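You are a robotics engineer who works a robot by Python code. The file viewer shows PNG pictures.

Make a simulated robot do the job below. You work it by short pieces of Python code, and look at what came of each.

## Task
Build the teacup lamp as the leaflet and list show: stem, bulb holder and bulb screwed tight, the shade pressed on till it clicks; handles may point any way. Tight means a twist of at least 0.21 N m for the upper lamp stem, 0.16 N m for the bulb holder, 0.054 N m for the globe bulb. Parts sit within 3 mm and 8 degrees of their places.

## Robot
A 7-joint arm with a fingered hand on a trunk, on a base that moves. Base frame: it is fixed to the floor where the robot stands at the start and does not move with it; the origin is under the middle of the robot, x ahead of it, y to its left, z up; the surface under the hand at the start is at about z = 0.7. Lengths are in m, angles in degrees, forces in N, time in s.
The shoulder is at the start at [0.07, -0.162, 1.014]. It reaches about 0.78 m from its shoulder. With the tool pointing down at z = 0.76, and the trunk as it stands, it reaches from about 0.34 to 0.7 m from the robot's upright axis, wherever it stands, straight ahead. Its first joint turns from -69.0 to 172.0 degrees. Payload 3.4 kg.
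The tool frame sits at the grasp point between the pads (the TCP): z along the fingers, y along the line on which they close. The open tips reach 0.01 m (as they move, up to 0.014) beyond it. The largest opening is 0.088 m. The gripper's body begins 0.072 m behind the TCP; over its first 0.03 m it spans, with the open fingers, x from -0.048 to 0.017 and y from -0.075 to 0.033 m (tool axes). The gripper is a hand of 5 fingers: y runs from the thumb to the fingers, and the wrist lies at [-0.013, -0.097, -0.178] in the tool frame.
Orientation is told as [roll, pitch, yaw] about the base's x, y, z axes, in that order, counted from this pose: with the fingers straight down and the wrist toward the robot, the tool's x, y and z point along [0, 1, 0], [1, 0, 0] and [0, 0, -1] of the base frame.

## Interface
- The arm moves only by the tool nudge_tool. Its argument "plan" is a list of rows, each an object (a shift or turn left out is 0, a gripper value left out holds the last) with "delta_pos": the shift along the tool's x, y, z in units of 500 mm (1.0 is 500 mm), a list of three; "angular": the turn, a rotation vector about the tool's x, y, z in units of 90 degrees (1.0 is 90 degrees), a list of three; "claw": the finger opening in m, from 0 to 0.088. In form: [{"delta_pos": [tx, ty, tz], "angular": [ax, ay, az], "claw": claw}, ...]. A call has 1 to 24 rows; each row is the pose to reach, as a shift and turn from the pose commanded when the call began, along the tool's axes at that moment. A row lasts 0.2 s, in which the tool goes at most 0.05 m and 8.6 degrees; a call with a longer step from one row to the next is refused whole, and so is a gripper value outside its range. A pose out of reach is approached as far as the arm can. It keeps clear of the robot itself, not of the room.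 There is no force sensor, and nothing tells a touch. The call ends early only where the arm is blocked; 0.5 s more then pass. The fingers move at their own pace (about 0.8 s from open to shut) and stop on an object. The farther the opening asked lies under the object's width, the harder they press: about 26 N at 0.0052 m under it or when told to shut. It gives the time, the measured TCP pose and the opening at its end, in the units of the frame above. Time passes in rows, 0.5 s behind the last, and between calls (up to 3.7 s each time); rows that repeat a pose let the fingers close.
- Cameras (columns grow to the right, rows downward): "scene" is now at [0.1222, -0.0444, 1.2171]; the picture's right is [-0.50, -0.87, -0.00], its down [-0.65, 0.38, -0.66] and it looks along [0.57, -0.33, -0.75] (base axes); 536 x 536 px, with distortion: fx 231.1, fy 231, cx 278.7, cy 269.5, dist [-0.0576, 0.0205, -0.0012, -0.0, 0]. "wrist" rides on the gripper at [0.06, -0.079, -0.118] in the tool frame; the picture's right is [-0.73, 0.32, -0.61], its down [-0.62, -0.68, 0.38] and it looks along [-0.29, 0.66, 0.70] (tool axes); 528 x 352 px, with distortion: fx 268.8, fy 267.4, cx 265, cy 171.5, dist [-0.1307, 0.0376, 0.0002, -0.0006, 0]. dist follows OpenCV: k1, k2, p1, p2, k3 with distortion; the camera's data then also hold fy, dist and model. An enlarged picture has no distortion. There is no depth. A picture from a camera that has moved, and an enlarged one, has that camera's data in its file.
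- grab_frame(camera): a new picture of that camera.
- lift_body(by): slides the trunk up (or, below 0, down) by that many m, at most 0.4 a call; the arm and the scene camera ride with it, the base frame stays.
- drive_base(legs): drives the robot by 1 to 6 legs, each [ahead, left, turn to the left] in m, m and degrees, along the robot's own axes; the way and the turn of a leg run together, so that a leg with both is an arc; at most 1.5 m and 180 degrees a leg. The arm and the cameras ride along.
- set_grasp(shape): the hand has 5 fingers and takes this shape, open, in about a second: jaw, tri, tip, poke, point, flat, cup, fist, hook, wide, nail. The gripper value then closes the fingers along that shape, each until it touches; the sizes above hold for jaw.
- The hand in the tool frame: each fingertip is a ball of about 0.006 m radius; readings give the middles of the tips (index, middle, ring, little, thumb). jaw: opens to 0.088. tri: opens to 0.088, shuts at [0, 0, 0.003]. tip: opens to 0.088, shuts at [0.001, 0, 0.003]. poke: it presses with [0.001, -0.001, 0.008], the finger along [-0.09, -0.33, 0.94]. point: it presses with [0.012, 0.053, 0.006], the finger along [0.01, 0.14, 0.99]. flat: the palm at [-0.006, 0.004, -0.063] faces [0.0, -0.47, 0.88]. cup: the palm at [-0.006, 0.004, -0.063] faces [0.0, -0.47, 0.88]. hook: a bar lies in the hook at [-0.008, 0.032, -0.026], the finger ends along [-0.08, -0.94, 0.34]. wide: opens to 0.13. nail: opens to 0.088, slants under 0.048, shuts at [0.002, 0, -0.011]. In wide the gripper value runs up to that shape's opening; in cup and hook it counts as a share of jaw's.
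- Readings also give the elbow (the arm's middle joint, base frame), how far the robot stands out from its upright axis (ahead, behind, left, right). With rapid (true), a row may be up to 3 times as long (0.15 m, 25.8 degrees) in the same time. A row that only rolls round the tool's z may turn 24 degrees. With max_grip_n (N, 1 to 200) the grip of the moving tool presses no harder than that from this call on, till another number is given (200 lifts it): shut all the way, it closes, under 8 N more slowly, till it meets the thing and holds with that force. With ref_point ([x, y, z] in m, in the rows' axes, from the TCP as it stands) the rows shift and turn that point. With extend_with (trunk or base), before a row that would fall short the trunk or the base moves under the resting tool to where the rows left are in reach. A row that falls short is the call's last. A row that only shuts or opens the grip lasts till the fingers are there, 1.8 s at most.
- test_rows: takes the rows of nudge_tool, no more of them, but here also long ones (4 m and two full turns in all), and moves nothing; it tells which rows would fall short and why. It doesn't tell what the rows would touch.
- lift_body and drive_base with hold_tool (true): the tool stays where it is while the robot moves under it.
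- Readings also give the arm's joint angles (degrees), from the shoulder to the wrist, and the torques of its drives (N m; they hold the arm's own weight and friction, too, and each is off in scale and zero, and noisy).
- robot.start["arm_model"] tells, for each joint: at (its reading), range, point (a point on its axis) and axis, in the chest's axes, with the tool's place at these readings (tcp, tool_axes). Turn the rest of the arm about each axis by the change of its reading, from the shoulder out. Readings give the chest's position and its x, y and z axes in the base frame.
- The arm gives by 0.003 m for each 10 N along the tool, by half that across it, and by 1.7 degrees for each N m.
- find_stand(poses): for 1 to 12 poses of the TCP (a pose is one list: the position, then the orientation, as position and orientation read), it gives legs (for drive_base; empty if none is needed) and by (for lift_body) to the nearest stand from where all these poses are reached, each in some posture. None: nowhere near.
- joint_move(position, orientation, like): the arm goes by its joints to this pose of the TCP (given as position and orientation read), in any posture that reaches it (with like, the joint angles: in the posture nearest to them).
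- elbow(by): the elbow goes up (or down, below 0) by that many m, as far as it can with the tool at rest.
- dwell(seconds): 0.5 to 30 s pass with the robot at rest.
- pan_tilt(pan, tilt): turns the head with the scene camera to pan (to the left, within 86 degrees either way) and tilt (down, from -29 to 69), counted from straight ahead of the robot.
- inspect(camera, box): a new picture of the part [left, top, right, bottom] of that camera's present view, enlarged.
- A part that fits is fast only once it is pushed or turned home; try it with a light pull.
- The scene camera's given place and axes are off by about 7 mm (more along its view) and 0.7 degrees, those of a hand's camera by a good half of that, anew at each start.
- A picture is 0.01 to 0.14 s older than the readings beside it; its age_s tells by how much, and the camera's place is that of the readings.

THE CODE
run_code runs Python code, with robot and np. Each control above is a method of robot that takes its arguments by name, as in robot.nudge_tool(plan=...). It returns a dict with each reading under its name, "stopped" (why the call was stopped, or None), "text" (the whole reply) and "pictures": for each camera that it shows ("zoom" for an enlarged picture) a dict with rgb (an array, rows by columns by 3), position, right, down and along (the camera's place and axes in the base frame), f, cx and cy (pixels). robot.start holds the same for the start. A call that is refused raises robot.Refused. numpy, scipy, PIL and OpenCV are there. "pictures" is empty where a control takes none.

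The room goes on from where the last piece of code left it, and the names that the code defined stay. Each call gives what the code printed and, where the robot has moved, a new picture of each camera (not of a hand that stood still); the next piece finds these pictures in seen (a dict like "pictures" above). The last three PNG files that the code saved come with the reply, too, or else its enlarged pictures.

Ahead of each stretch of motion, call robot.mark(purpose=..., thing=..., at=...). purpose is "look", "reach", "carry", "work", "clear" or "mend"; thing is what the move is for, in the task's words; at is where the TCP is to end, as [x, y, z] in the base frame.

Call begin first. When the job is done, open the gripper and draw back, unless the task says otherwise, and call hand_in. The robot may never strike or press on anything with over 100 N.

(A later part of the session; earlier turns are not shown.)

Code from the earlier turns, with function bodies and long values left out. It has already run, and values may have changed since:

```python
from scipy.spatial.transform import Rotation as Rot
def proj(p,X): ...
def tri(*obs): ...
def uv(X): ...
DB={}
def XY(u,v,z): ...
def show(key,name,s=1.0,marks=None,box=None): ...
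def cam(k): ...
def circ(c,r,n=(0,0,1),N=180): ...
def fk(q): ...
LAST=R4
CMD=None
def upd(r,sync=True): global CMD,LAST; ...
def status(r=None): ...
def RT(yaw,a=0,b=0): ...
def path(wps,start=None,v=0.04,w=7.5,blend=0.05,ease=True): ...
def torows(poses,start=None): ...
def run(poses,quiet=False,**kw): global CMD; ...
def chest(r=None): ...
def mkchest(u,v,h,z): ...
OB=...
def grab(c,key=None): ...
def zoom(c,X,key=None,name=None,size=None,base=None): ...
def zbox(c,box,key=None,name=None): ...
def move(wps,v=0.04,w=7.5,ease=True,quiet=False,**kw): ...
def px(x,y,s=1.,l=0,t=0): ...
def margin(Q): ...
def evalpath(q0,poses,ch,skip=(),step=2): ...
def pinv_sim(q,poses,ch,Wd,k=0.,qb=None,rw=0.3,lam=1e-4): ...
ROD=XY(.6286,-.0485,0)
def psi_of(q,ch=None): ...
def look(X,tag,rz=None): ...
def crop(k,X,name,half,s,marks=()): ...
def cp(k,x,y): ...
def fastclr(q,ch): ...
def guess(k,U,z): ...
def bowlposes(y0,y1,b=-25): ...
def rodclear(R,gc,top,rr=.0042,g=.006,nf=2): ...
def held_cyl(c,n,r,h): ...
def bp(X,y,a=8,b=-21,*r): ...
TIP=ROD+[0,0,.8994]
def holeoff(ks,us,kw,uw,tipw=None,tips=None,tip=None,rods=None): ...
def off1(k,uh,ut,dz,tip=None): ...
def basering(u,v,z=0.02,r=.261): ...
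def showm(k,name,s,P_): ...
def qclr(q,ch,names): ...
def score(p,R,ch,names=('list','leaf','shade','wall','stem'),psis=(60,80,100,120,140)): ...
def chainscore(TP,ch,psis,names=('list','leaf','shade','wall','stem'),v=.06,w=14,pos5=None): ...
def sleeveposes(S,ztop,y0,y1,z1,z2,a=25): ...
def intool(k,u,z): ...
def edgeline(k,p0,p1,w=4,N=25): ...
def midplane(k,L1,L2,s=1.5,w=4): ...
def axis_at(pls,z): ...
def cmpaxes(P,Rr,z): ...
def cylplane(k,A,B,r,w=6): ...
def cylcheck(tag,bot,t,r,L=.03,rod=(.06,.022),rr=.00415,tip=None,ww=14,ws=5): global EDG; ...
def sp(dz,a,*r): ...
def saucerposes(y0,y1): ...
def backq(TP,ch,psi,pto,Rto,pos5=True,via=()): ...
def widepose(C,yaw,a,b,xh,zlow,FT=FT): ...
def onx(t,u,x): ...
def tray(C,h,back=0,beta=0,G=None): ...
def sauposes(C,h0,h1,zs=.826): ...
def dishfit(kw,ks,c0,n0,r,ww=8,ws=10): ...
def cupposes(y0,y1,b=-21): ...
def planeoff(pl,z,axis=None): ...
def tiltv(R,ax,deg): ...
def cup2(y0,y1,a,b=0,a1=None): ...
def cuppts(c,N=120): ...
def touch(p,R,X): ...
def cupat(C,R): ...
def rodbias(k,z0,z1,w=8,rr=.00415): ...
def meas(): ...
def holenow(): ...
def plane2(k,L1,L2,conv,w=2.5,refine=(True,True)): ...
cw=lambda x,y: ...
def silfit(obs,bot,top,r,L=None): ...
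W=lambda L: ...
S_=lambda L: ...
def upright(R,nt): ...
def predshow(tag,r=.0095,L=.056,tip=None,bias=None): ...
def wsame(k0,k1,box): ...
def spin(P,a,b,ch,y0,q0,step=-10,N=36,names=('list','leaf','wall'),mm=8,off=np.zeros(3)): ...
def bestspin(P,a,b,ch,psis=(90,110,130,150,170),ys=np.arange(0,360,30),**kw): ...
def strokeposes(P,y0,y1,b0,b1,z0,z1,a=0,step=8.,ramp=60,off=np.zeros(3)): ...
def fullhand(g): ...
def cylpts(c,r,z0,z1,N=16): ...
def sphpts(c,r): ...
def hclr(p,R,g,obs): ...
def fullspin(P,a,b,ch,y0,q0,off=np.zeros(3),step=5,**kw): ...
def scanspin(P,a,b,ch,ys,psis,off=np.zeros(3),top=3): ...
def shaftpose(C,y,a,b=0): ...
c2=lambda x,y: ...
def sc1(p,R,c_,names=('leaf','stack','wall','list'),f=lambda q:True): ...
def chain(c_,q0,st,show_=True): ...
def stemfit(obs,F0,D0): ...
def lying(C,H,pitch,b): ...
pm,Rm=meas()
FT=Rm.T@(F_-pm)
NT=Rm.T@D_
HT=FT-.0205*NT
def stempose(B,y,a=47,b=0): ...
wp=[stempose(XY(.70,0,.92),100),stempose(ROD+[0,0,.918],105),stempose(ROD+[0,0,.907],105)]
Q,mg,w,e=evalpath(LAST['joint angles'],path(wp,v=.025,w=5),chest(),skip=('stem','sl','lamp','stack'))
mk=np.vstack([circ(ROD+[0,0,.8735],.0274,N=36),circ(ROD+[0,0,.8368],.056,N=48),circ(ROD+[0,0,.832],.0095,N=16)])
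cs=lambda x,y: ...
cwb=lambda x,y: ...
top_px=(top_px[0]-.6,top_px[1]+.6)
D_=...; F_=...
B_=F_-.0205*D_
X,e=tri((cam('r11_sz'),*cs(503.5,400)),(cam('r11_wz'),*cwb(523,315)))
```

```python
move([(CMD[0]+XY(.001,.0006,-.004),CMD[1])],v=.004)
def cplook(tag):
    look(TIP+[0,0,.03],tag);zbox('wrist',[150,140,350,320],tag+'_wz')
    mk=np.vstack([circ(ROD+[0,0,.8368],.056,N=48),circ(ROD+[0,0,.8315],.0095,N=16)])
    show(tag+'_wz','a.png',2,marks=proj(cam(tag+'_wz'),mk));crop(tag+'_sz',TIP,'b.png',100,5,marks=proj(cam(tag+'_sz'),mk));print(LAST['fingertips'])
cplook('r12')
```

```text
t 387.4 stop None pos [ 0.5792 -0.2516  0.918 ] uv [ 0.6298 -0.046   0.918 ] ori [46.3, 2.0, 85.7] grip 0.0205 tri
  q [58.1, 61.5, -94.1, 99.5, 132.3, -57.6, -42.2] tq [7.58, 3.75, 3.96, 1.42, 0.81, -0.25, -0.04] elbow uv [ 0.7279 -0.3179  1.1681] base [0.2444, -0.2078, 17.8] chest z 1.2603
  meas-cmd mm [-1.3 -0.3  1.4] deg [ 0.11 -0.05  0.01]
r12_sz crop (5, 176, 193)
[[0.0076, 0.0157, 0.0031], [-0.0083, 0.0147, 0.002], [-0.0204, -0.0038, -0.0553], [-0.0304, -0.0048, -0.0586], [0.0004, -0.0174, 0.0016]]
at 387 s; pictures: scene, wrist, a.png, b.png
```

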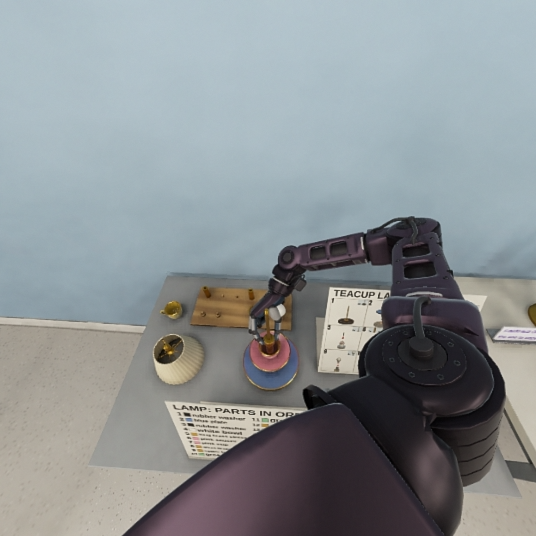

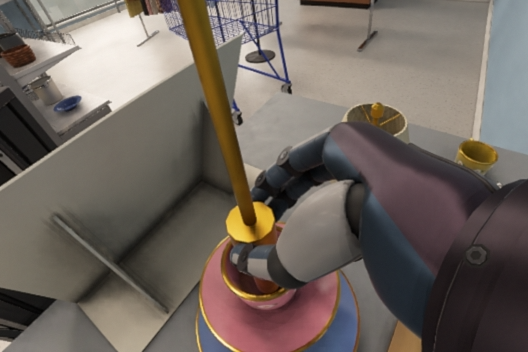

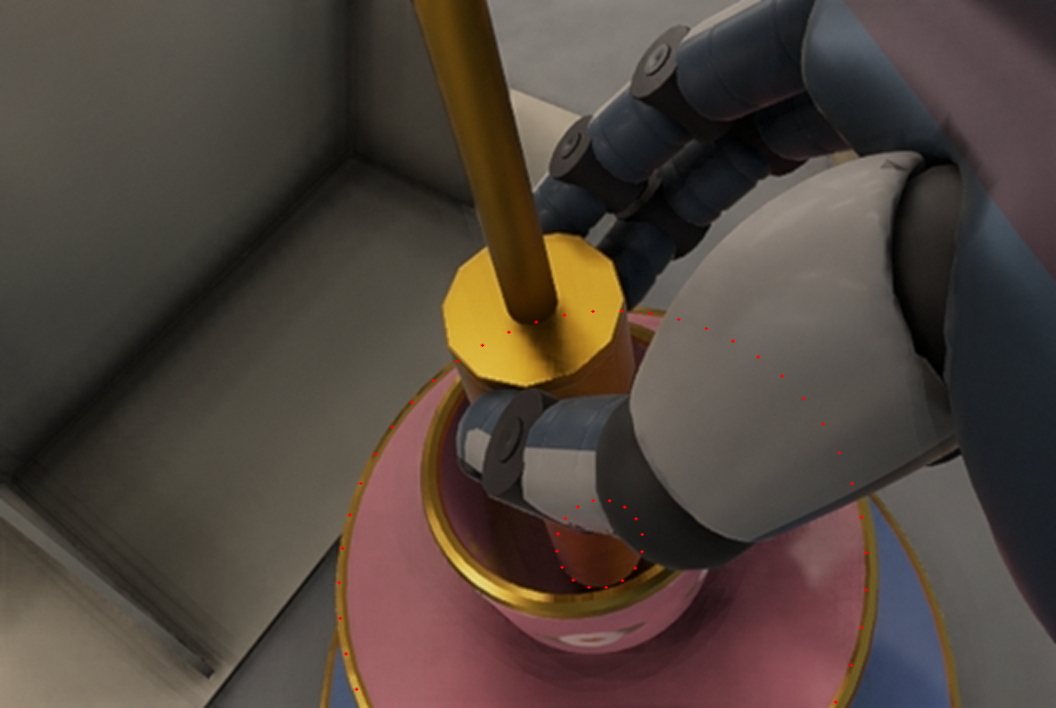

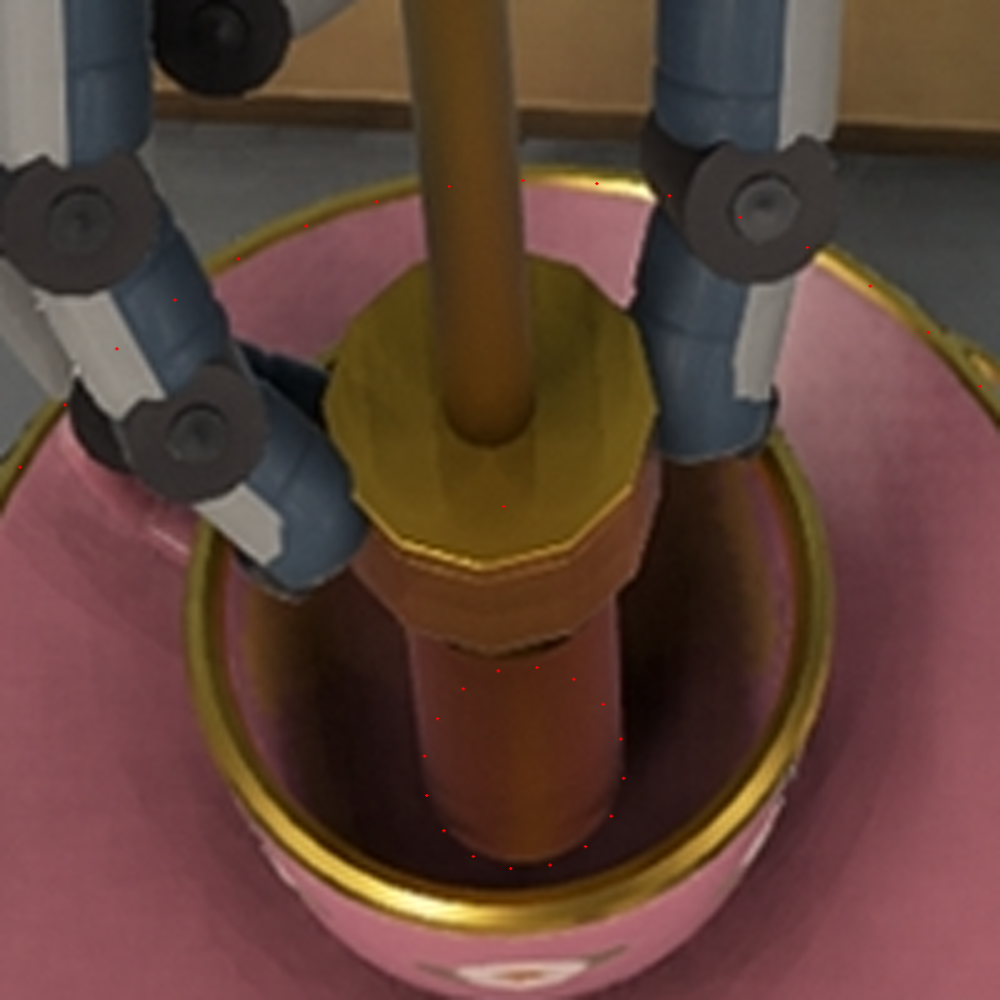

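```python
def cploff(tag,ps,pw,bs=(3.5,-4),bw=(3,0)):
    X,e=tri((cam(tag+'_sz'),*cp(tag+'_sz',ps[0]-bs[0],ps[1]-bs[1])),(cam(tag+'_wz'),*cw(pw[0]-bw[0],pw[1]-bw[1])));print('face - rod mm',(uv(X-ROD)[:2]*1000).round(2),'face z %.4f'%X[2],'bottom z %.4f'%(X[2]-.0200),e);return X
X=cploff('r12',(490.5,409),(533,307))
```

```text
face - rod mm [-0.76  0.43] face z 0.9225 bottom z 0.9025 [0.0003, 0.0003]
at 387 s; pictures: none, as the robot has not moved
```

```python
p_=CMD[0]+XY(.0007,-.0004,0);R_=CMD[1]
run([(p_+[0,0,-dz_],R_,None) for dz_ in (.001,.002,.0035,.005,.007)])
cplook('r13')
```

```text
t 388.6 stop None pos [ 0.581  -0.2524  0.9117] uv [ 0.6318 -0.0462  0.9117] ori [46.5, 1.9, 85.8] grip 0.0205 tri
  q [57.3, 60.8, -93.9, 98.0, 132.5, -57.8, -43.3] tq [7.74, 4.0, 4.25, 1.23, 0.78, -0.2, -0.05] elbow uv [ 0.7252 -0.3175  1.1657] base [0.2444, -0.2078, 17.8] chest z 1.2603
  meas-cmd mm [-0.  -0.5  2.1] deg [0.22 0.14 0.11]
r13_sz crop (5, 176, 193)
[[0.0076, 0.0157, 0.0031], [-0.0083, 0.0147, 0.002], [-0.0204, -0.0038, -0.0553], [-0.0304, -0.0048, -0.0586], [0.0004, -0.0174, 0.0016]]
at 389 s; pictures: scene, wrist, a.png, b.png
```

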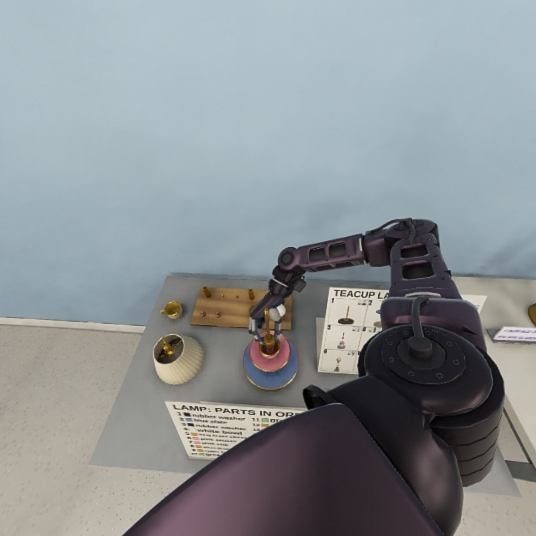

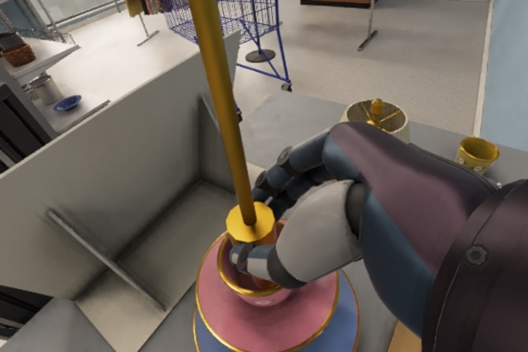

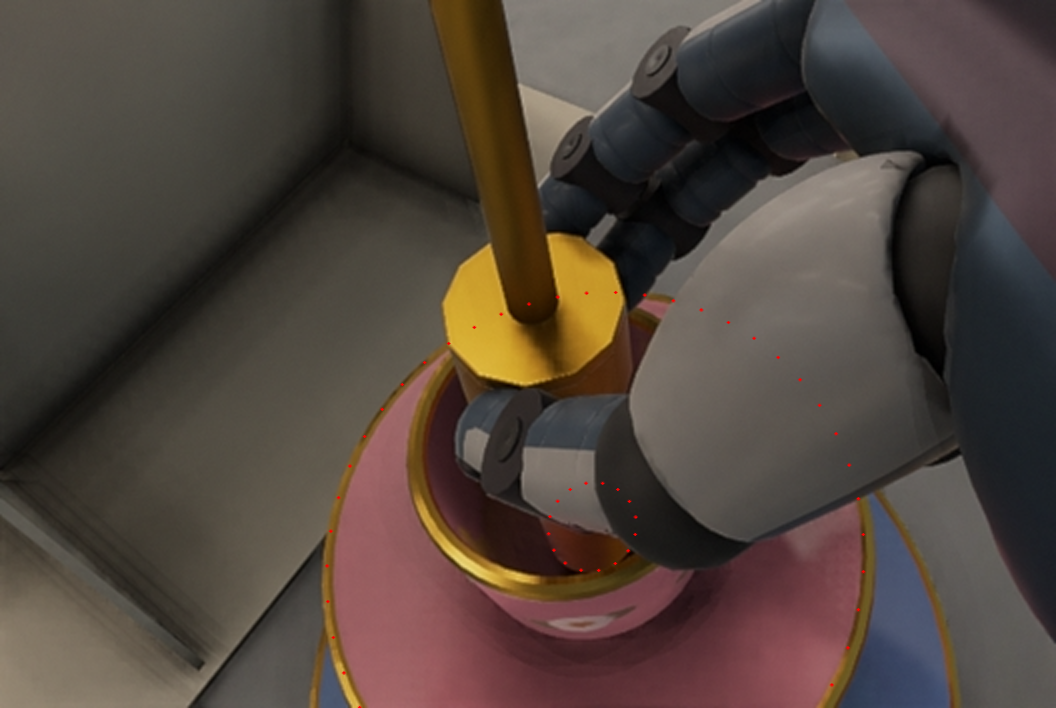

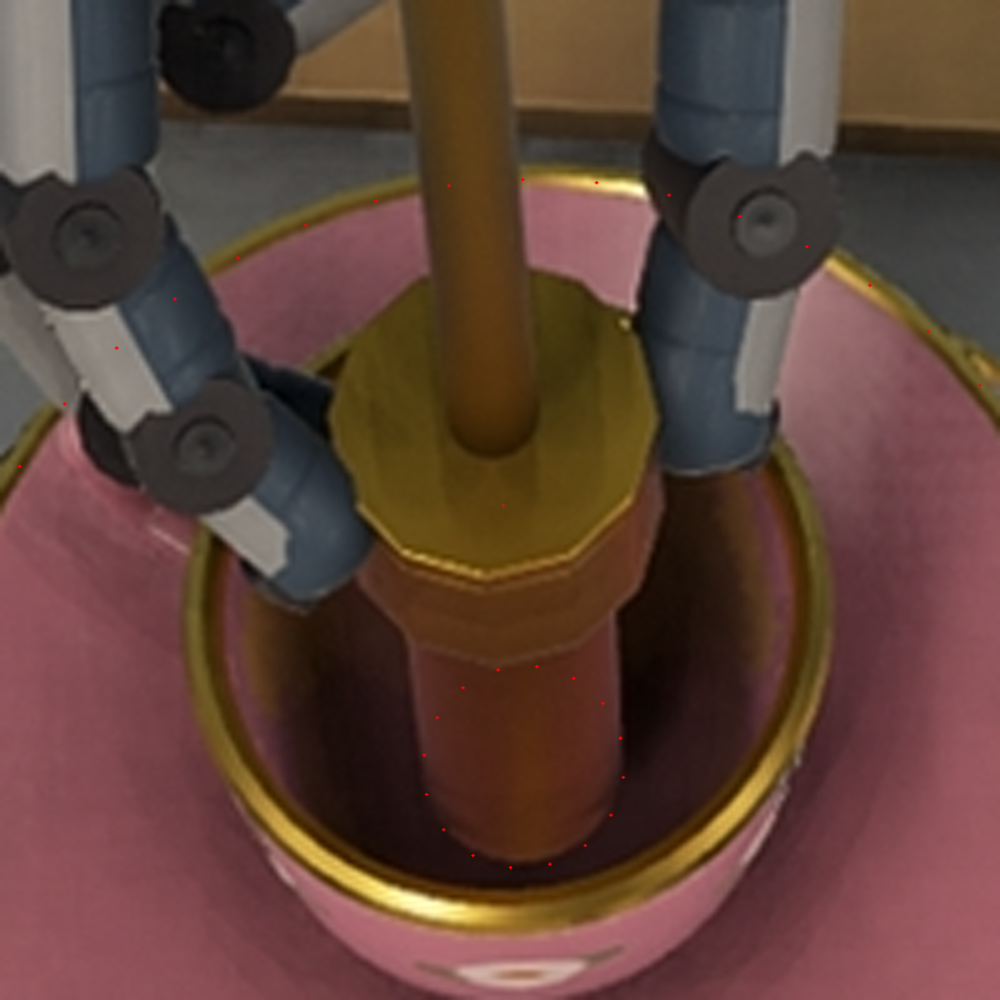

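```python
X=cploff('r13',(494,420),(533,307),bw=(2,0))
crop('r13_sz',ROD+[0,0,1.06],'a.png',50,8,marks=proj(cam('r13_sz'),np.array([ROD+[0,0,X[2]+.1455]])))
```

```text
face - rod mm [0.72 0.31] face z 0.9157 bottom z 0.8957 [0.0004, 0.0004]
Traceback (most recent call last):
  File "code325", line 2, in <module>
    crop('r13_sz',ROD+[0,0,1.06],'a.png',50,8,marks=proj(cam('r13_sz'),np.array([ROD+[0,0,X[2]+.1455]])))
    ~~~~^^^^^^^^^^^^^^^^^^^^^^^^^^^^^^^^^^^^^^^^^^^^^^^^^^^^^^^^^^^^^^^^^^^^^^^^^^^^^^^^^^^^^^^^^^^^^^^^^
  File "code132", line 8, in crop
    show(k,name,s,box=(l,t,l+2*half,t+2*half),marks=[u]+list(marks));CR[k]=(s,l,t);print(k,'crop',CR[k])
    ~~~~^^^^^^^^^^^^^^^^^^^^^^^^^^^^^^^^^^^^^^^^^^^^^^^^^^^^^^^^^^^^
  File "code12", line 10, in show
    for m in np.atleast_2d(marks):
             ~~~~~~~~~~~~~^^^^^^^
ValueError: setting an array element with a sequence. The requested array has an inhomogeneous shape after 1 dimensions. The detected shape was (3,) + inhomogeneous part.
at 389 s; pictures: none, as the robot has not moved
```

```python
p_=CMD[0]+XY(-.0007,-.0002,0);R_=CMD[1]
run([(p_+[0,0,-dz_],R_,None) for dz_ in (.001,.0025,.004)])
cplook('r14')
```

```text
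t 390.0 stop None pos [ 0.5814 -0.2523  0.9073] uv [ 0.6321 -0.046   0.9073] ori [46.4, 1.9, 85.6] grip 0.0205 tri
  q [56.7, 60.5, -93.9, 97.5, 132.4, -57.4, -43.9] tq [7.62, 3.19, 4.16, 1.21, 0.82, 0.06, -0.03] elbow uv [ 0.7246 -0.3162  1.1612] base [0.2444, -0.2078, 17.8] chest z 1.2603
  meas-cmd mm [ 1.1 -0.4  1.7] deg [ 0.22  0.04 -0.09]
r14_sz crop (5, 175, 193)
[[0.0061, 0.015, 0.0028], [-0.0065, 0.0149, 0.0029], [-0.0204, -0.0038, -0.0553], [-0.0304, -0.0048, -0.0586], [0.0003, -0.0187, 0.0024]]
at 390 s; pictures: scene, wrist, a.png, b.png
```

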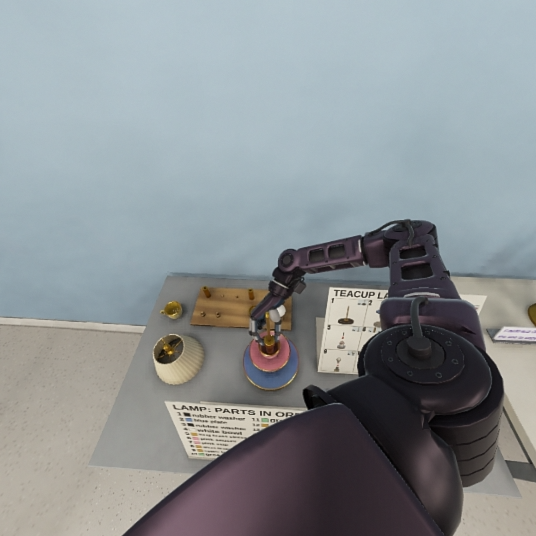

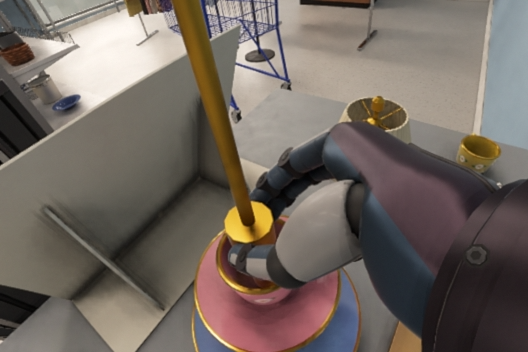

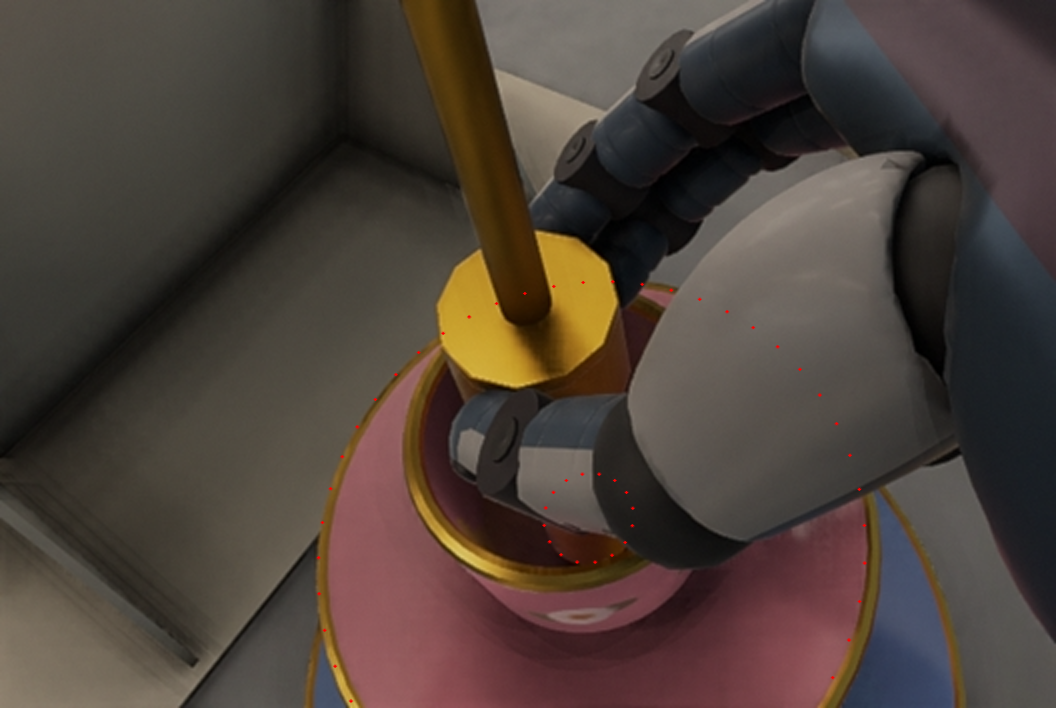

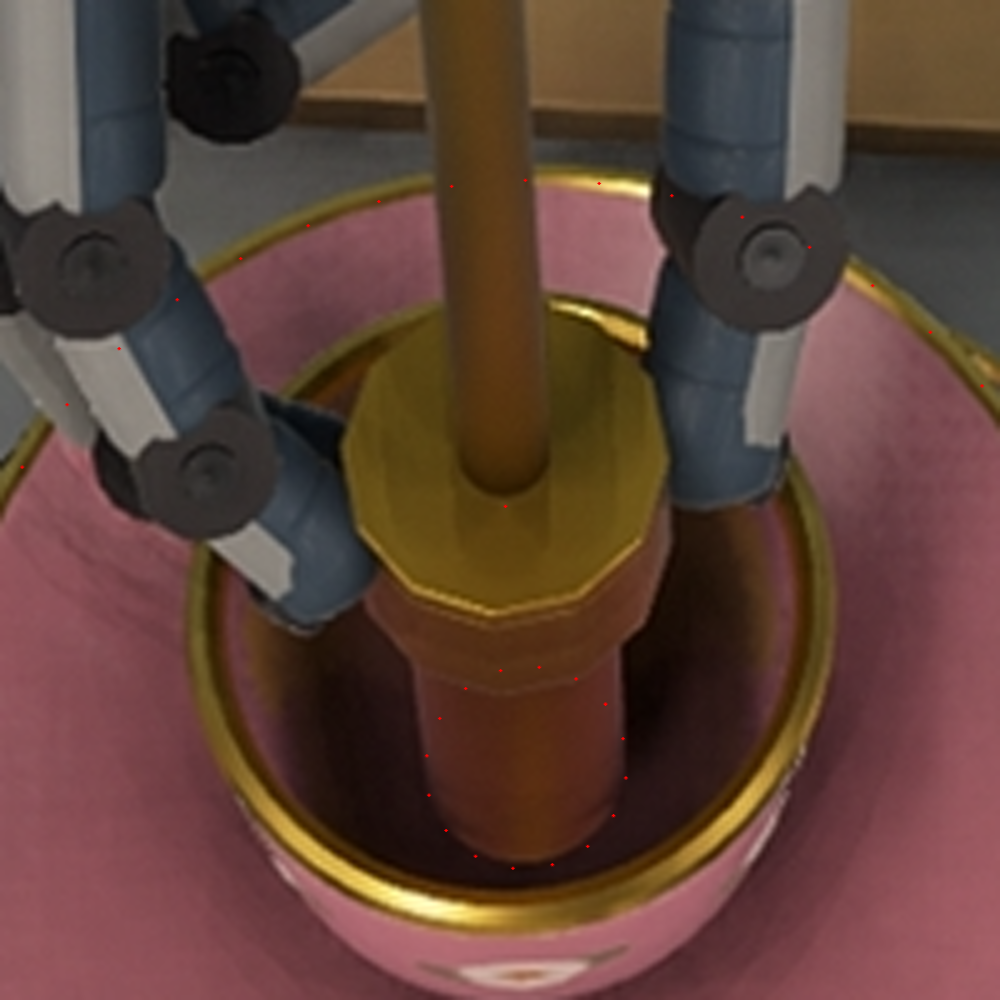

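```python
X=cploff('r14',(506,459),(527,307),bw=(3,0))
pm,Rm=meas();q_now=np.array(LAST['joint angles']);ch=chest()
def turnposes(p0,R0,deg,dz=0,step=6.,shift=np.zeros(3),ax=None):
    """rigid turn of the pose about the rod's axis; deg<0 is clockwise from above"""
    ax=ROD if ax is None else ax;n=int(np.ceil(abs(deg)/step));o=[]
    ss=np.r_[.4,np.arange(1,n)+.2,n-.2,n]/n if n>2 else np.arange(1,n+1)/n
    for s in ss:
        Z=Rot.from_euler('z',deg*s,degrees=True).as_matrix();o.append((ax+Z@(p0+shift*min(1,s*n/2)-ax)+[0,0,dz*s],Z@R0,None))
    return o
print('TCP - rod',uv(pm-ROD).round(4),'cmd',uv(CMD[0]-ROD).round(4))
TP=turnposes(CMD[0],CMD[1],-110,-.001);Q=pinv_sim(q_now,TP,ch,None)
for (p,R,_),q in list(zip(TP,Q))[::2]: print(q.round(),round(qclr(q,ch,('leaf','list')),3),round(hclr(p,R,.022,{'s':OB['stack'][OB['stack'][:,2]<.88]})['s'],3))
print(robot.test_rows(plan=torows(TP))['text'][:300])
```

```text
face - rod mm [-0.5  -0.32] face z 0.9106 bottom z 0.8906 [0.0002, 0.0002]
TCP - rod [0.0035 0.0025 0.9073] cmd [0.0024 0.0026 0.9056]
[ 56.  62. -94.  98. 133. -56. -43.] 0.055 0.017
[ 53.  66. -93. 103. 135. -46. -40.] 0.041 0.017
[ 50.  71. -93. 108. 137. -35. -38.] 0.024 0.017
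[ 46.  75. -93. 114. 140. -22. -37.] 0.023 0.016
[ 40.  78. -91. 119. 145.  -9. -39.] 0.039 0.016
[ 18.  80. -72. 125. 151.   3. -42.] 0.061 0.016
[  3.  79. -62. 130. 143.  17. -33.] 0.076 0.016
[ -2.  77. -61. 134. 141.  32. -29.] 0.088 0.016
[ -5.  73. -62. 138. 141.  47. -29.] 0.074 0.016
[ -8.  67. -62. 140. 141.  62. -29.] 0.053 0.016
[ -9.  64. -62. 141. 140.  68. -29.] 0.047 0.016
every row is in reach
fingertips at the last pose, as now bent (base frame): [[0.594, -0.257, 0.907], [0.59, -0.265, 0.897], [0.554, -0.305, 0.928], [0.548, -0.313, 0.923], [0.561, -0.247, 0.904]]
at 390 s; pictures: scene, wrist
```

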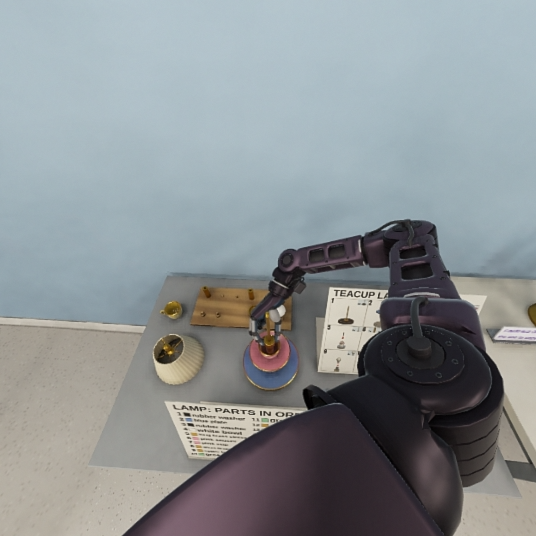

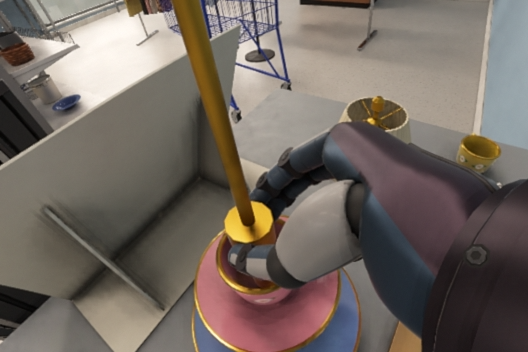

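```python
robot.mark(purpose='work',thing='upper lamp stem',at=[float(x) for x in ROD+[0,0,.905]])
TP=turnposes(CMD[0],CMD[1],-50,-.0006,step=5,shift=XY(-.0007,0,0));run(TP)
cplook('r15')
for zc in (1.26,1.32,1.38):
    for x in scanspin(ROD+[0,0,.899],24,-6,mkchest(.2997,-.1148,37.1,zc),(80,),(85,95,105),top=3): print(zc,x)
```

```text
t 392.8 stop None pos [ 0.5795 -0.2548  0.9051] uv [ 0.6311 -0.0489  0.9051] ori [46.3, 2.2, 35.6] grip 0.0206 tri
  q [38.7, 78.8, -90.6, 120.8, 144.6, -5.9, -37.3] tq [4.41, 6.38, 3.97, 3.68, 0.42, -0.37, 0.07] elbow uv [ 0.6772 -0.4006  1.1934] base [0.2444, -0.2078, 17.8] chest z 1.2605
  meas-cmd mm [-0.7 -0.6  0.1] deg [-0.08  0.05 -0.09]
r15_sz crop (5, 174, 193)
[[0.0069, 0.015, 0.003], [-0.0055, 0.0152, 0.0031], [-0.0204, -0.0038, -0.0553], [-0.0304, -0.0048, -0.0586], [-0.0005, -0.019, 0.0018]]
1.26 (95, 145, 50, 105, np.float64(2.3), 29, array([ 60.,  53., -90., 106., 105., -72., -54.]), array([ 30.,  76., -77., 135.,  24., -35.,  76.]))
1.26 (75, 125, 50, 95, np.float64(2.0), 35, array([ 38.,  57., -63., 110.,  97., -72., -39.]), array([  5.,  73., -49., 135.,  32., -39.,  64.]))
1.26 (60, 110, 50, 85, np.float64(1.6), 44, array([ 21.,  57., -44., 114.,  90., -70., -27.]), array([-12.,  64., -26., 135.,  40., -46.,  49.]))
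1.32 (150, 150, 0, 105, np.float64(2.4), 25, array([ 52.,  47., -88.,  96., 100., -73., -63.]), array([-14.,  48., -42., 133., -13., -72., 110.]))
1.32 (135, 130, -5, 95, np.float64(2.0), 31, array([ 35.,  51., -67.,  99.,  94., -71., -50.]), array([-26.,  31., -24., 134., -15., -71.,  92.]))
1.32 (120, 120, 0, 85, np.float64(1.6), 39, array([ 23.,  51., -51., 102.,  88., -72., -43.]), array([-31.,  20., -12., 133.,  -8., -65.,  72.]))
1.38 (160, 155, -5, 105, np.float64(2.5), 20, array([ 47.,  40., -88.,  83.,  97., -72., -74.]), array([-28.,  23., -20., 120., -18., -57.,  89.]))
1.38 (135, 140, 5, 95, np.float64(2.0), 26, array([ 35.,  43., -72.,  85.,  92., -72., -64.]), array([-30.,  22., -15., 120.,  -7., -51.,  72.]))
1.38 (120, 130, 10, 85, np.float64(1.6), 33, array([ 26.,  43., -58.,  87.,  87., -73., -58.]), array([-31.,  18.,  -9., 119.,   1., -49.,  57.]))
at 393 s; pictures: scene, wrist, a.png, b.png
```

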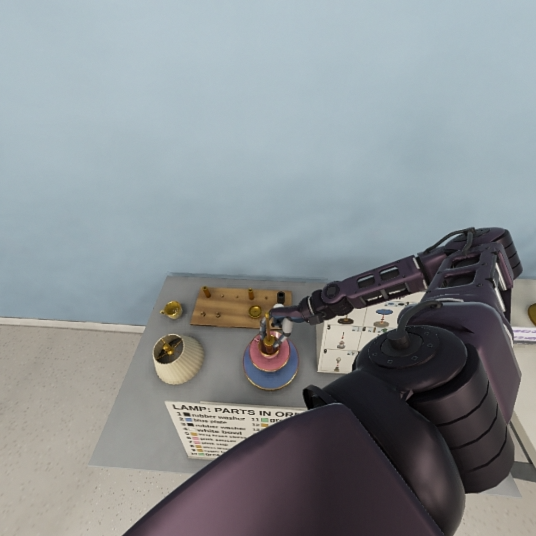

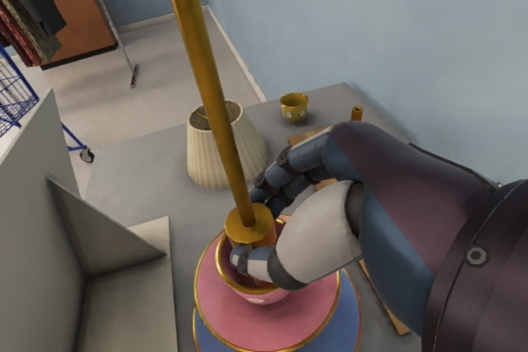

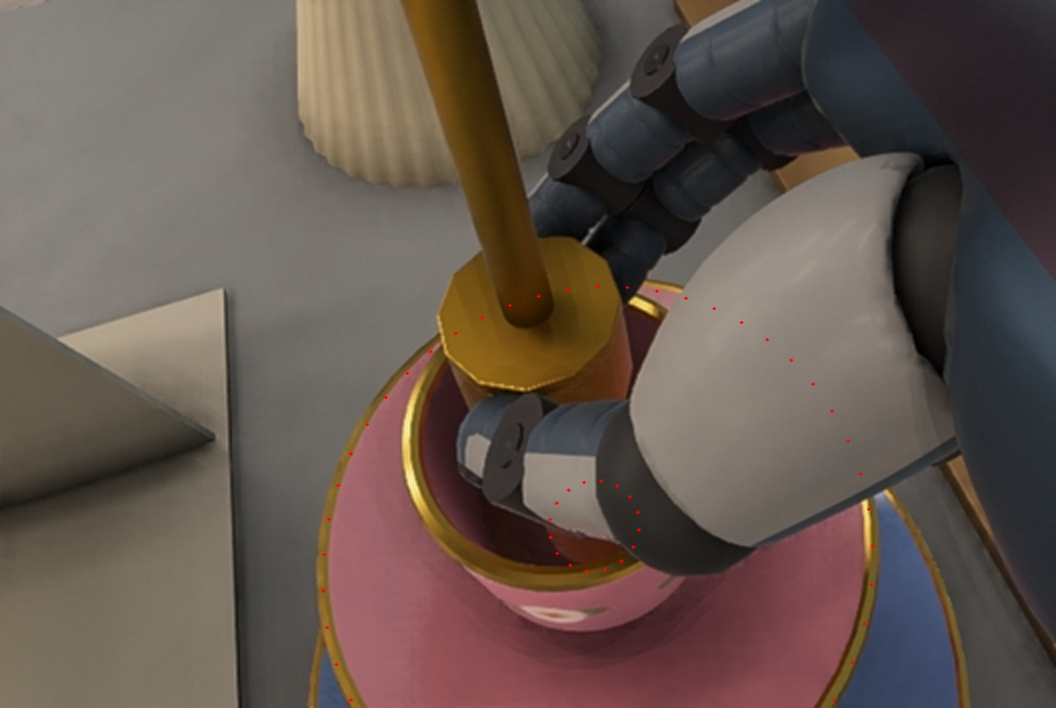

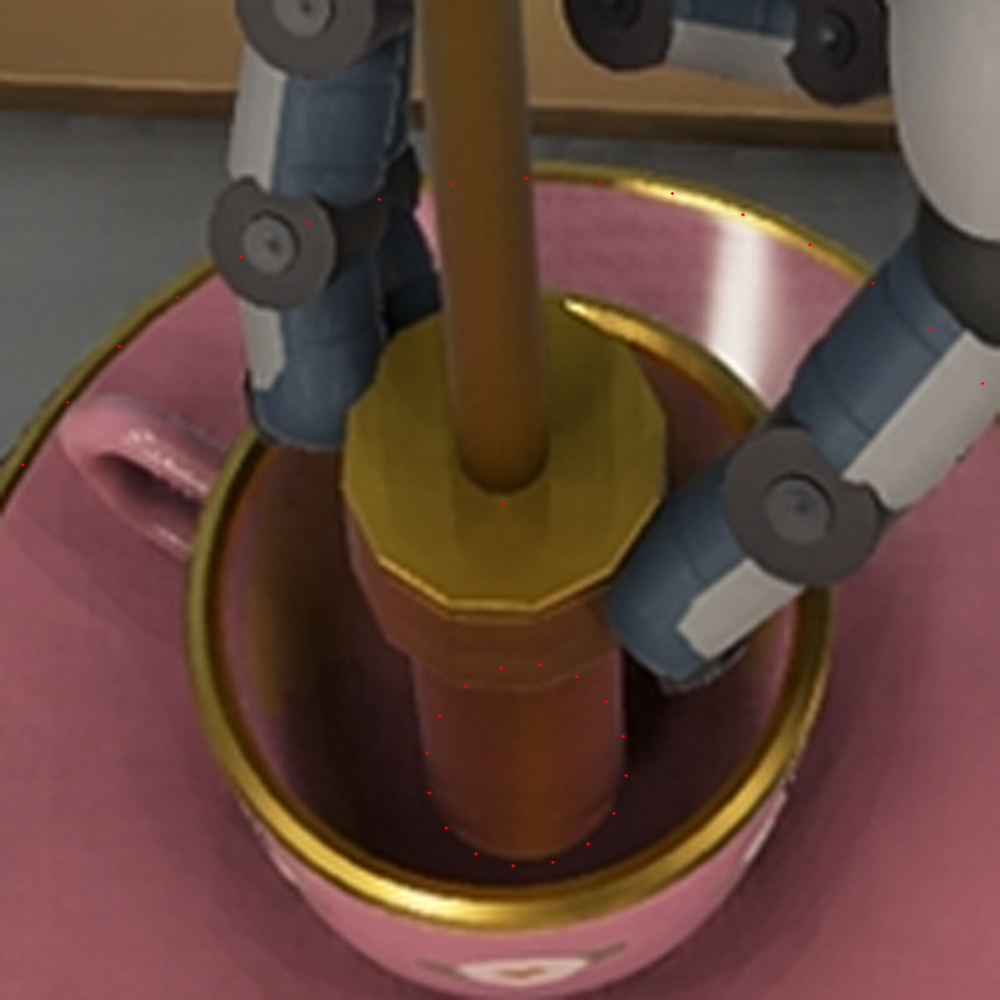

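```python
HELD=None;OB['stem']=np.vstack([circ(ROD+[0,0,z],.004,N=6) for z in np.arange(.915,1.057,.005)])
GC=np.array([.001,0,.0004])
def cpose(y,z=.903,a=24,b=-6): R=RT(y,a,b);return ROD+[0,0,z]-R@GC,R
ret=[(*cpose(75,.905,38,-3),.046),(*cpose(105,.904,26,-6),.046),(*cpose(140),.046)]
ps_=path(ret,w=8);q_now=np.array(LAST['joint angles']);Q=pinv_sim(q_now,ps_,ch,None)
OBS={'shaft':OB['stem'],'cpl':cylpts(ROD,.0142,.8905,.9105,N=24),'cup':OB['pcup']}
print([min(hclr(p,R,.046,OBS)[k] for p,R,_ in ps_).__round__(4) for k in OBS],margin(Q),Q[-1].round(),psi_of(Q[-1]),np.abs(np.diff(Q,axis=0)).max(),min(qclr(q,ch,('leaf',)) for q in Q))
q=Q[-1]
for z in np.linspace(1.26,1.35,6): c_=mkchest(.2997,-.1148,37.1,z);q=pinv_sim(q,[ret[-1]],c_,None)[0]
ya,yb,Qs=fullspin(ROD+[0,0,.903],24,-6,c_,140,q,GC);print(q.round(),psi_of(q,c_),ya,yb,np.abs(Qs[:,5]).min(),np.abs(np.diff(Qs,axis=0)).max())
```

```text
[0.0135, 0.0076, 0.0117] 20.712272016807376 [  73.   54. -108.  108.  112.  -60.  -54.] 105.0 9.131252429393875 0.040537522933239895
[  62.   46. -109.   92.  112.  -55.  -64.] 107.5 180 -5 11.856227103500535 18.31475055550336
at 393 s; pictures: none, as the robot has not moved
```

```python
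ret[-1]=(*cpose(148),.046)
run([(CMD[0],CMD[1],.046)],max_grip_n=200,quiet=True)
move(ret,w=8)
cmd=CMD;upd(robot.lift_body(by=.06,hold_tool=True));print(LAST['stopped'],((CMD[0]-cmd[0])*1000).round(1));status()
cplook('r16')
```

```text
t 397.7 stop None pos [ 0.5776 -0.2524  0.9043] uv [ 0.6286 -0.0473  0.9043] ori [24.1, 5.8, 128.7] grip 0.0464 tri
  q [71.1, 50.8, -104.3, 106.7, 110.3, -66.4, -57.2] tq [8.58, 1.62, 3.99, 1.07, 0.61, -0.17, -0.05] elbow uv [ 0.7458 -0.255   1.1839] base [0.2444, -0.2078, 17.8] chest z 1.2601
  meas-cmd mm [-0.5  0.5  1.3] deg [ 0.09  0.2  -0.01]
None [-0.9 -0.3  0. ]
t 399.3 stop None pos [ 0.5772 -0.2532  0.903 ] uv [ 0.6284 -0.0482  0.903 ] ori [24.1, 5.9, 128.6] grip 0.0464 tri
  q [65.3, 46.2, -107.4, 97.5, 109.3, -61.2, -63.6] tq [9.74, 2.74, 3.48, 1.65, 0.42, -0.16, 0.03] elbow uv [ 0.7417 -0.2349  1.2156] base [0.2444, -0.2078, 17.8] chest z 1.321
  meas-cmd mm [0. 0. 0.] deg [0. 0. 0.]
r16_sz crop (5, 174, 191)
[[0.0076, 0.0286, 0.0033], [-0.0069, 0.0291, 0.0032], [-0.0208, -0.0056, -0.0466], [-0.0297, -0.0067, -0.0518], [0.0004, -0.0296, 0.002]]
at 399 s; pictures: scene, wrist, a.png, b.png
```

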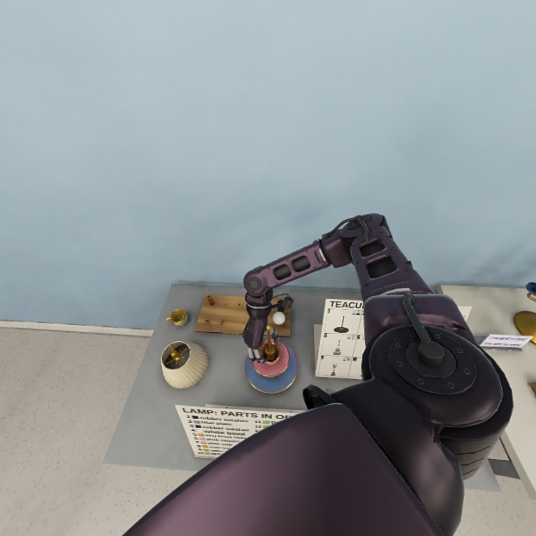

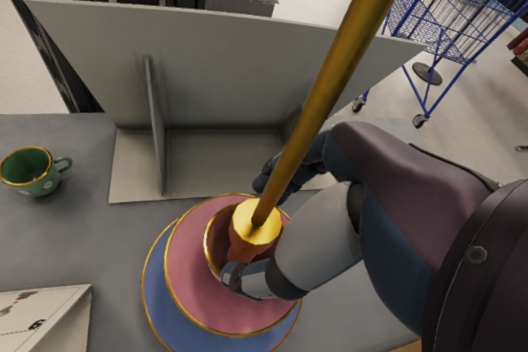

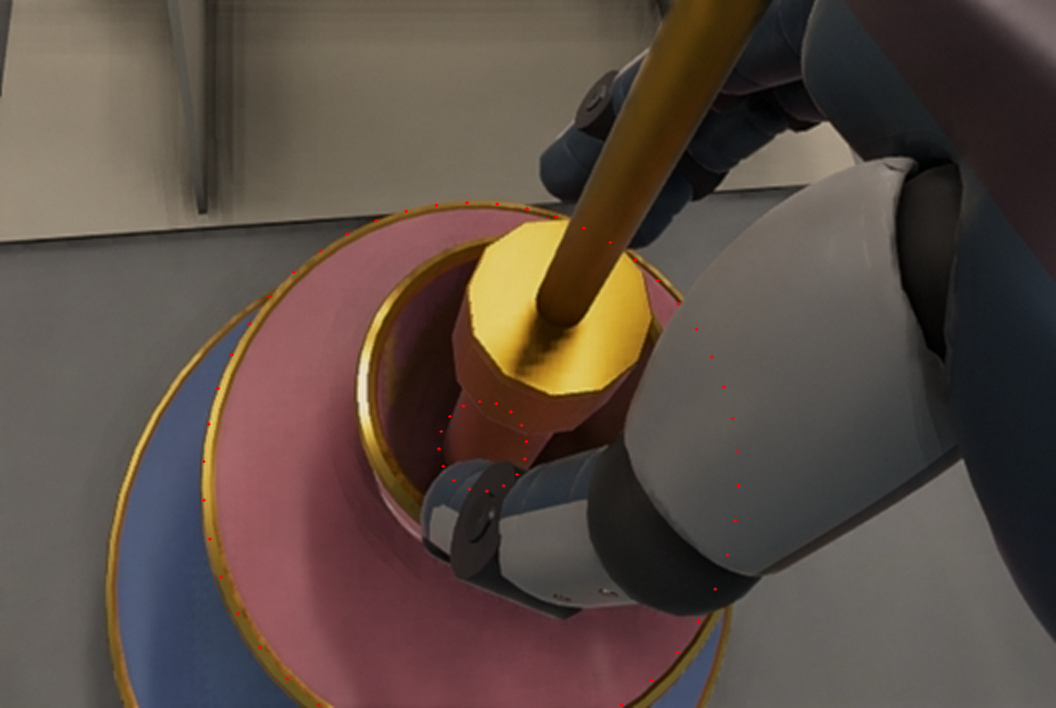

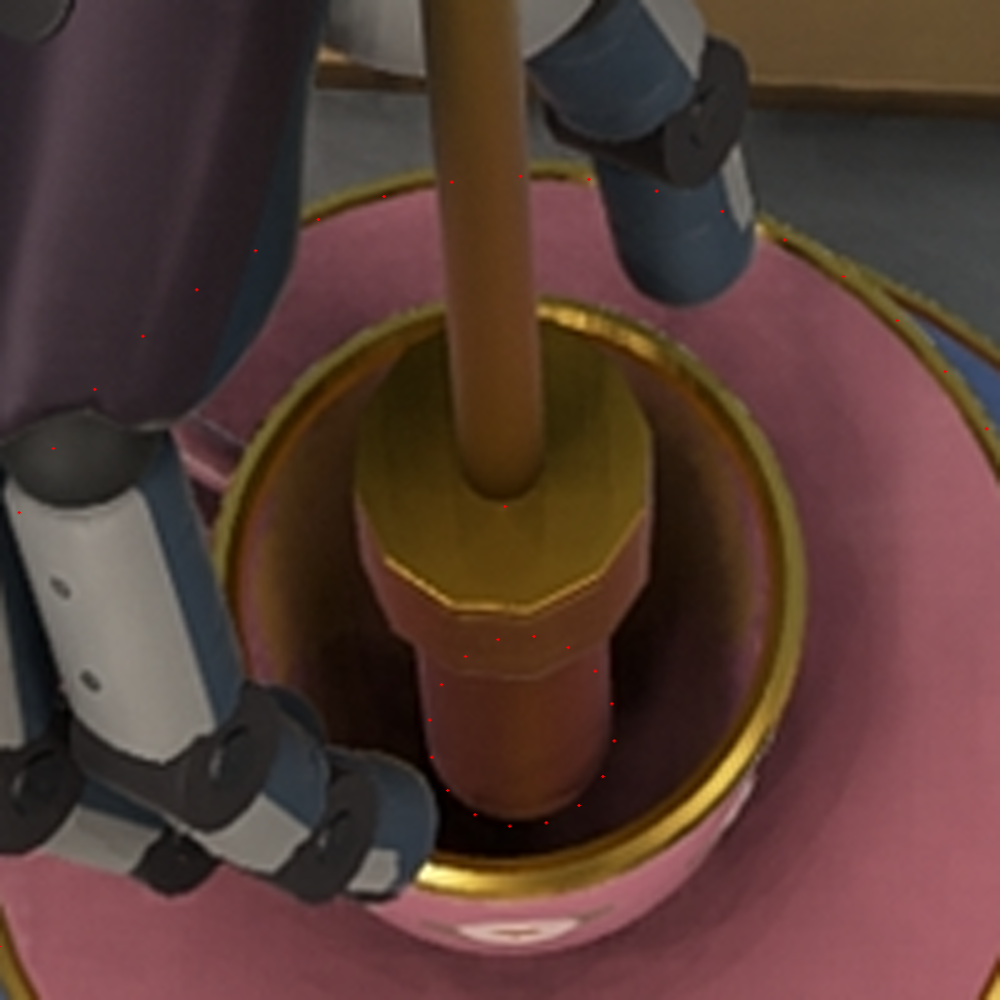

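```python
def wtorque(r=None):
    """torque readings of joints 5..7 and how much of a twist about the vertical each carries"""
    r=r or LAST;q=np.array(r['joint angles']);ax=fk(q)[3];Rc=chest(r)[1];return np.array(r['joint torques'][4:]),np.array([(Rc@a)[2] for a in ax[4:]]).round(2)
def stroke(y0,y1,z0,z1,step=7.5,pose=None,**kw):
    pose=pose or cpose;n=int(np.ceil(abs(y1-y0)/step));ss=np.r_[.5,np.arange(1,n)+.25,n]/n
    run([(*pose(y0+(y1-y0)*s,z0+(z1-z0)*s),None) for s in ss],quiet=True,**kw)
    print('yaw',y1,'err mm',(uv(meas()[0]-CMD[0])*1000).round(1),'tq',*wtorque(),'grip',LAST['grip_width'],'q',np.round(LAST['joint angles']))
run([(*cpose(148),0.0)]*2,max_grip_n=14,quiet=True);print(wtorque(),LAST['fingertips'])
zbox('wrist',[200,180,300,270],'k0');show('k0','a.png',1.5)
stroke(148,78,.903,.9026)
zbox('wrist',[200,180,300,270],'k1');show('k1','b.png',1.5)
grab('scene','k1_s');zoom('scene',TIP,'k1_sz',base=DB['k1_s'],size=90);crop('k1_sz',TIP,'c.png',100,4)
```

```text
(array([ 0.31, -0.2 , -0.02]), array([-0.52, -0.6 , -0.79])) [[0.0067, 0.017, 0.0045], [-0.0069, 0.0184, 0.0031], [-0.0208, -0.0056, -0.0466], [-0.0297, -0.0067, -0.0518], [-0.0001, -0.0208, 0.0024]]
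yaw 78 err mm [1.  1.5 0.5] tq [0.42 1.17 0.18] [-0.56 -0.22 -0.79] grip 0.0184 q [  56.   67. -107.  117.   66.  -19.   19.]
k1_sz crop (4, 172, 168)
at 403 s; pictures: scene, wrist, a.png, b.png, c.png
```

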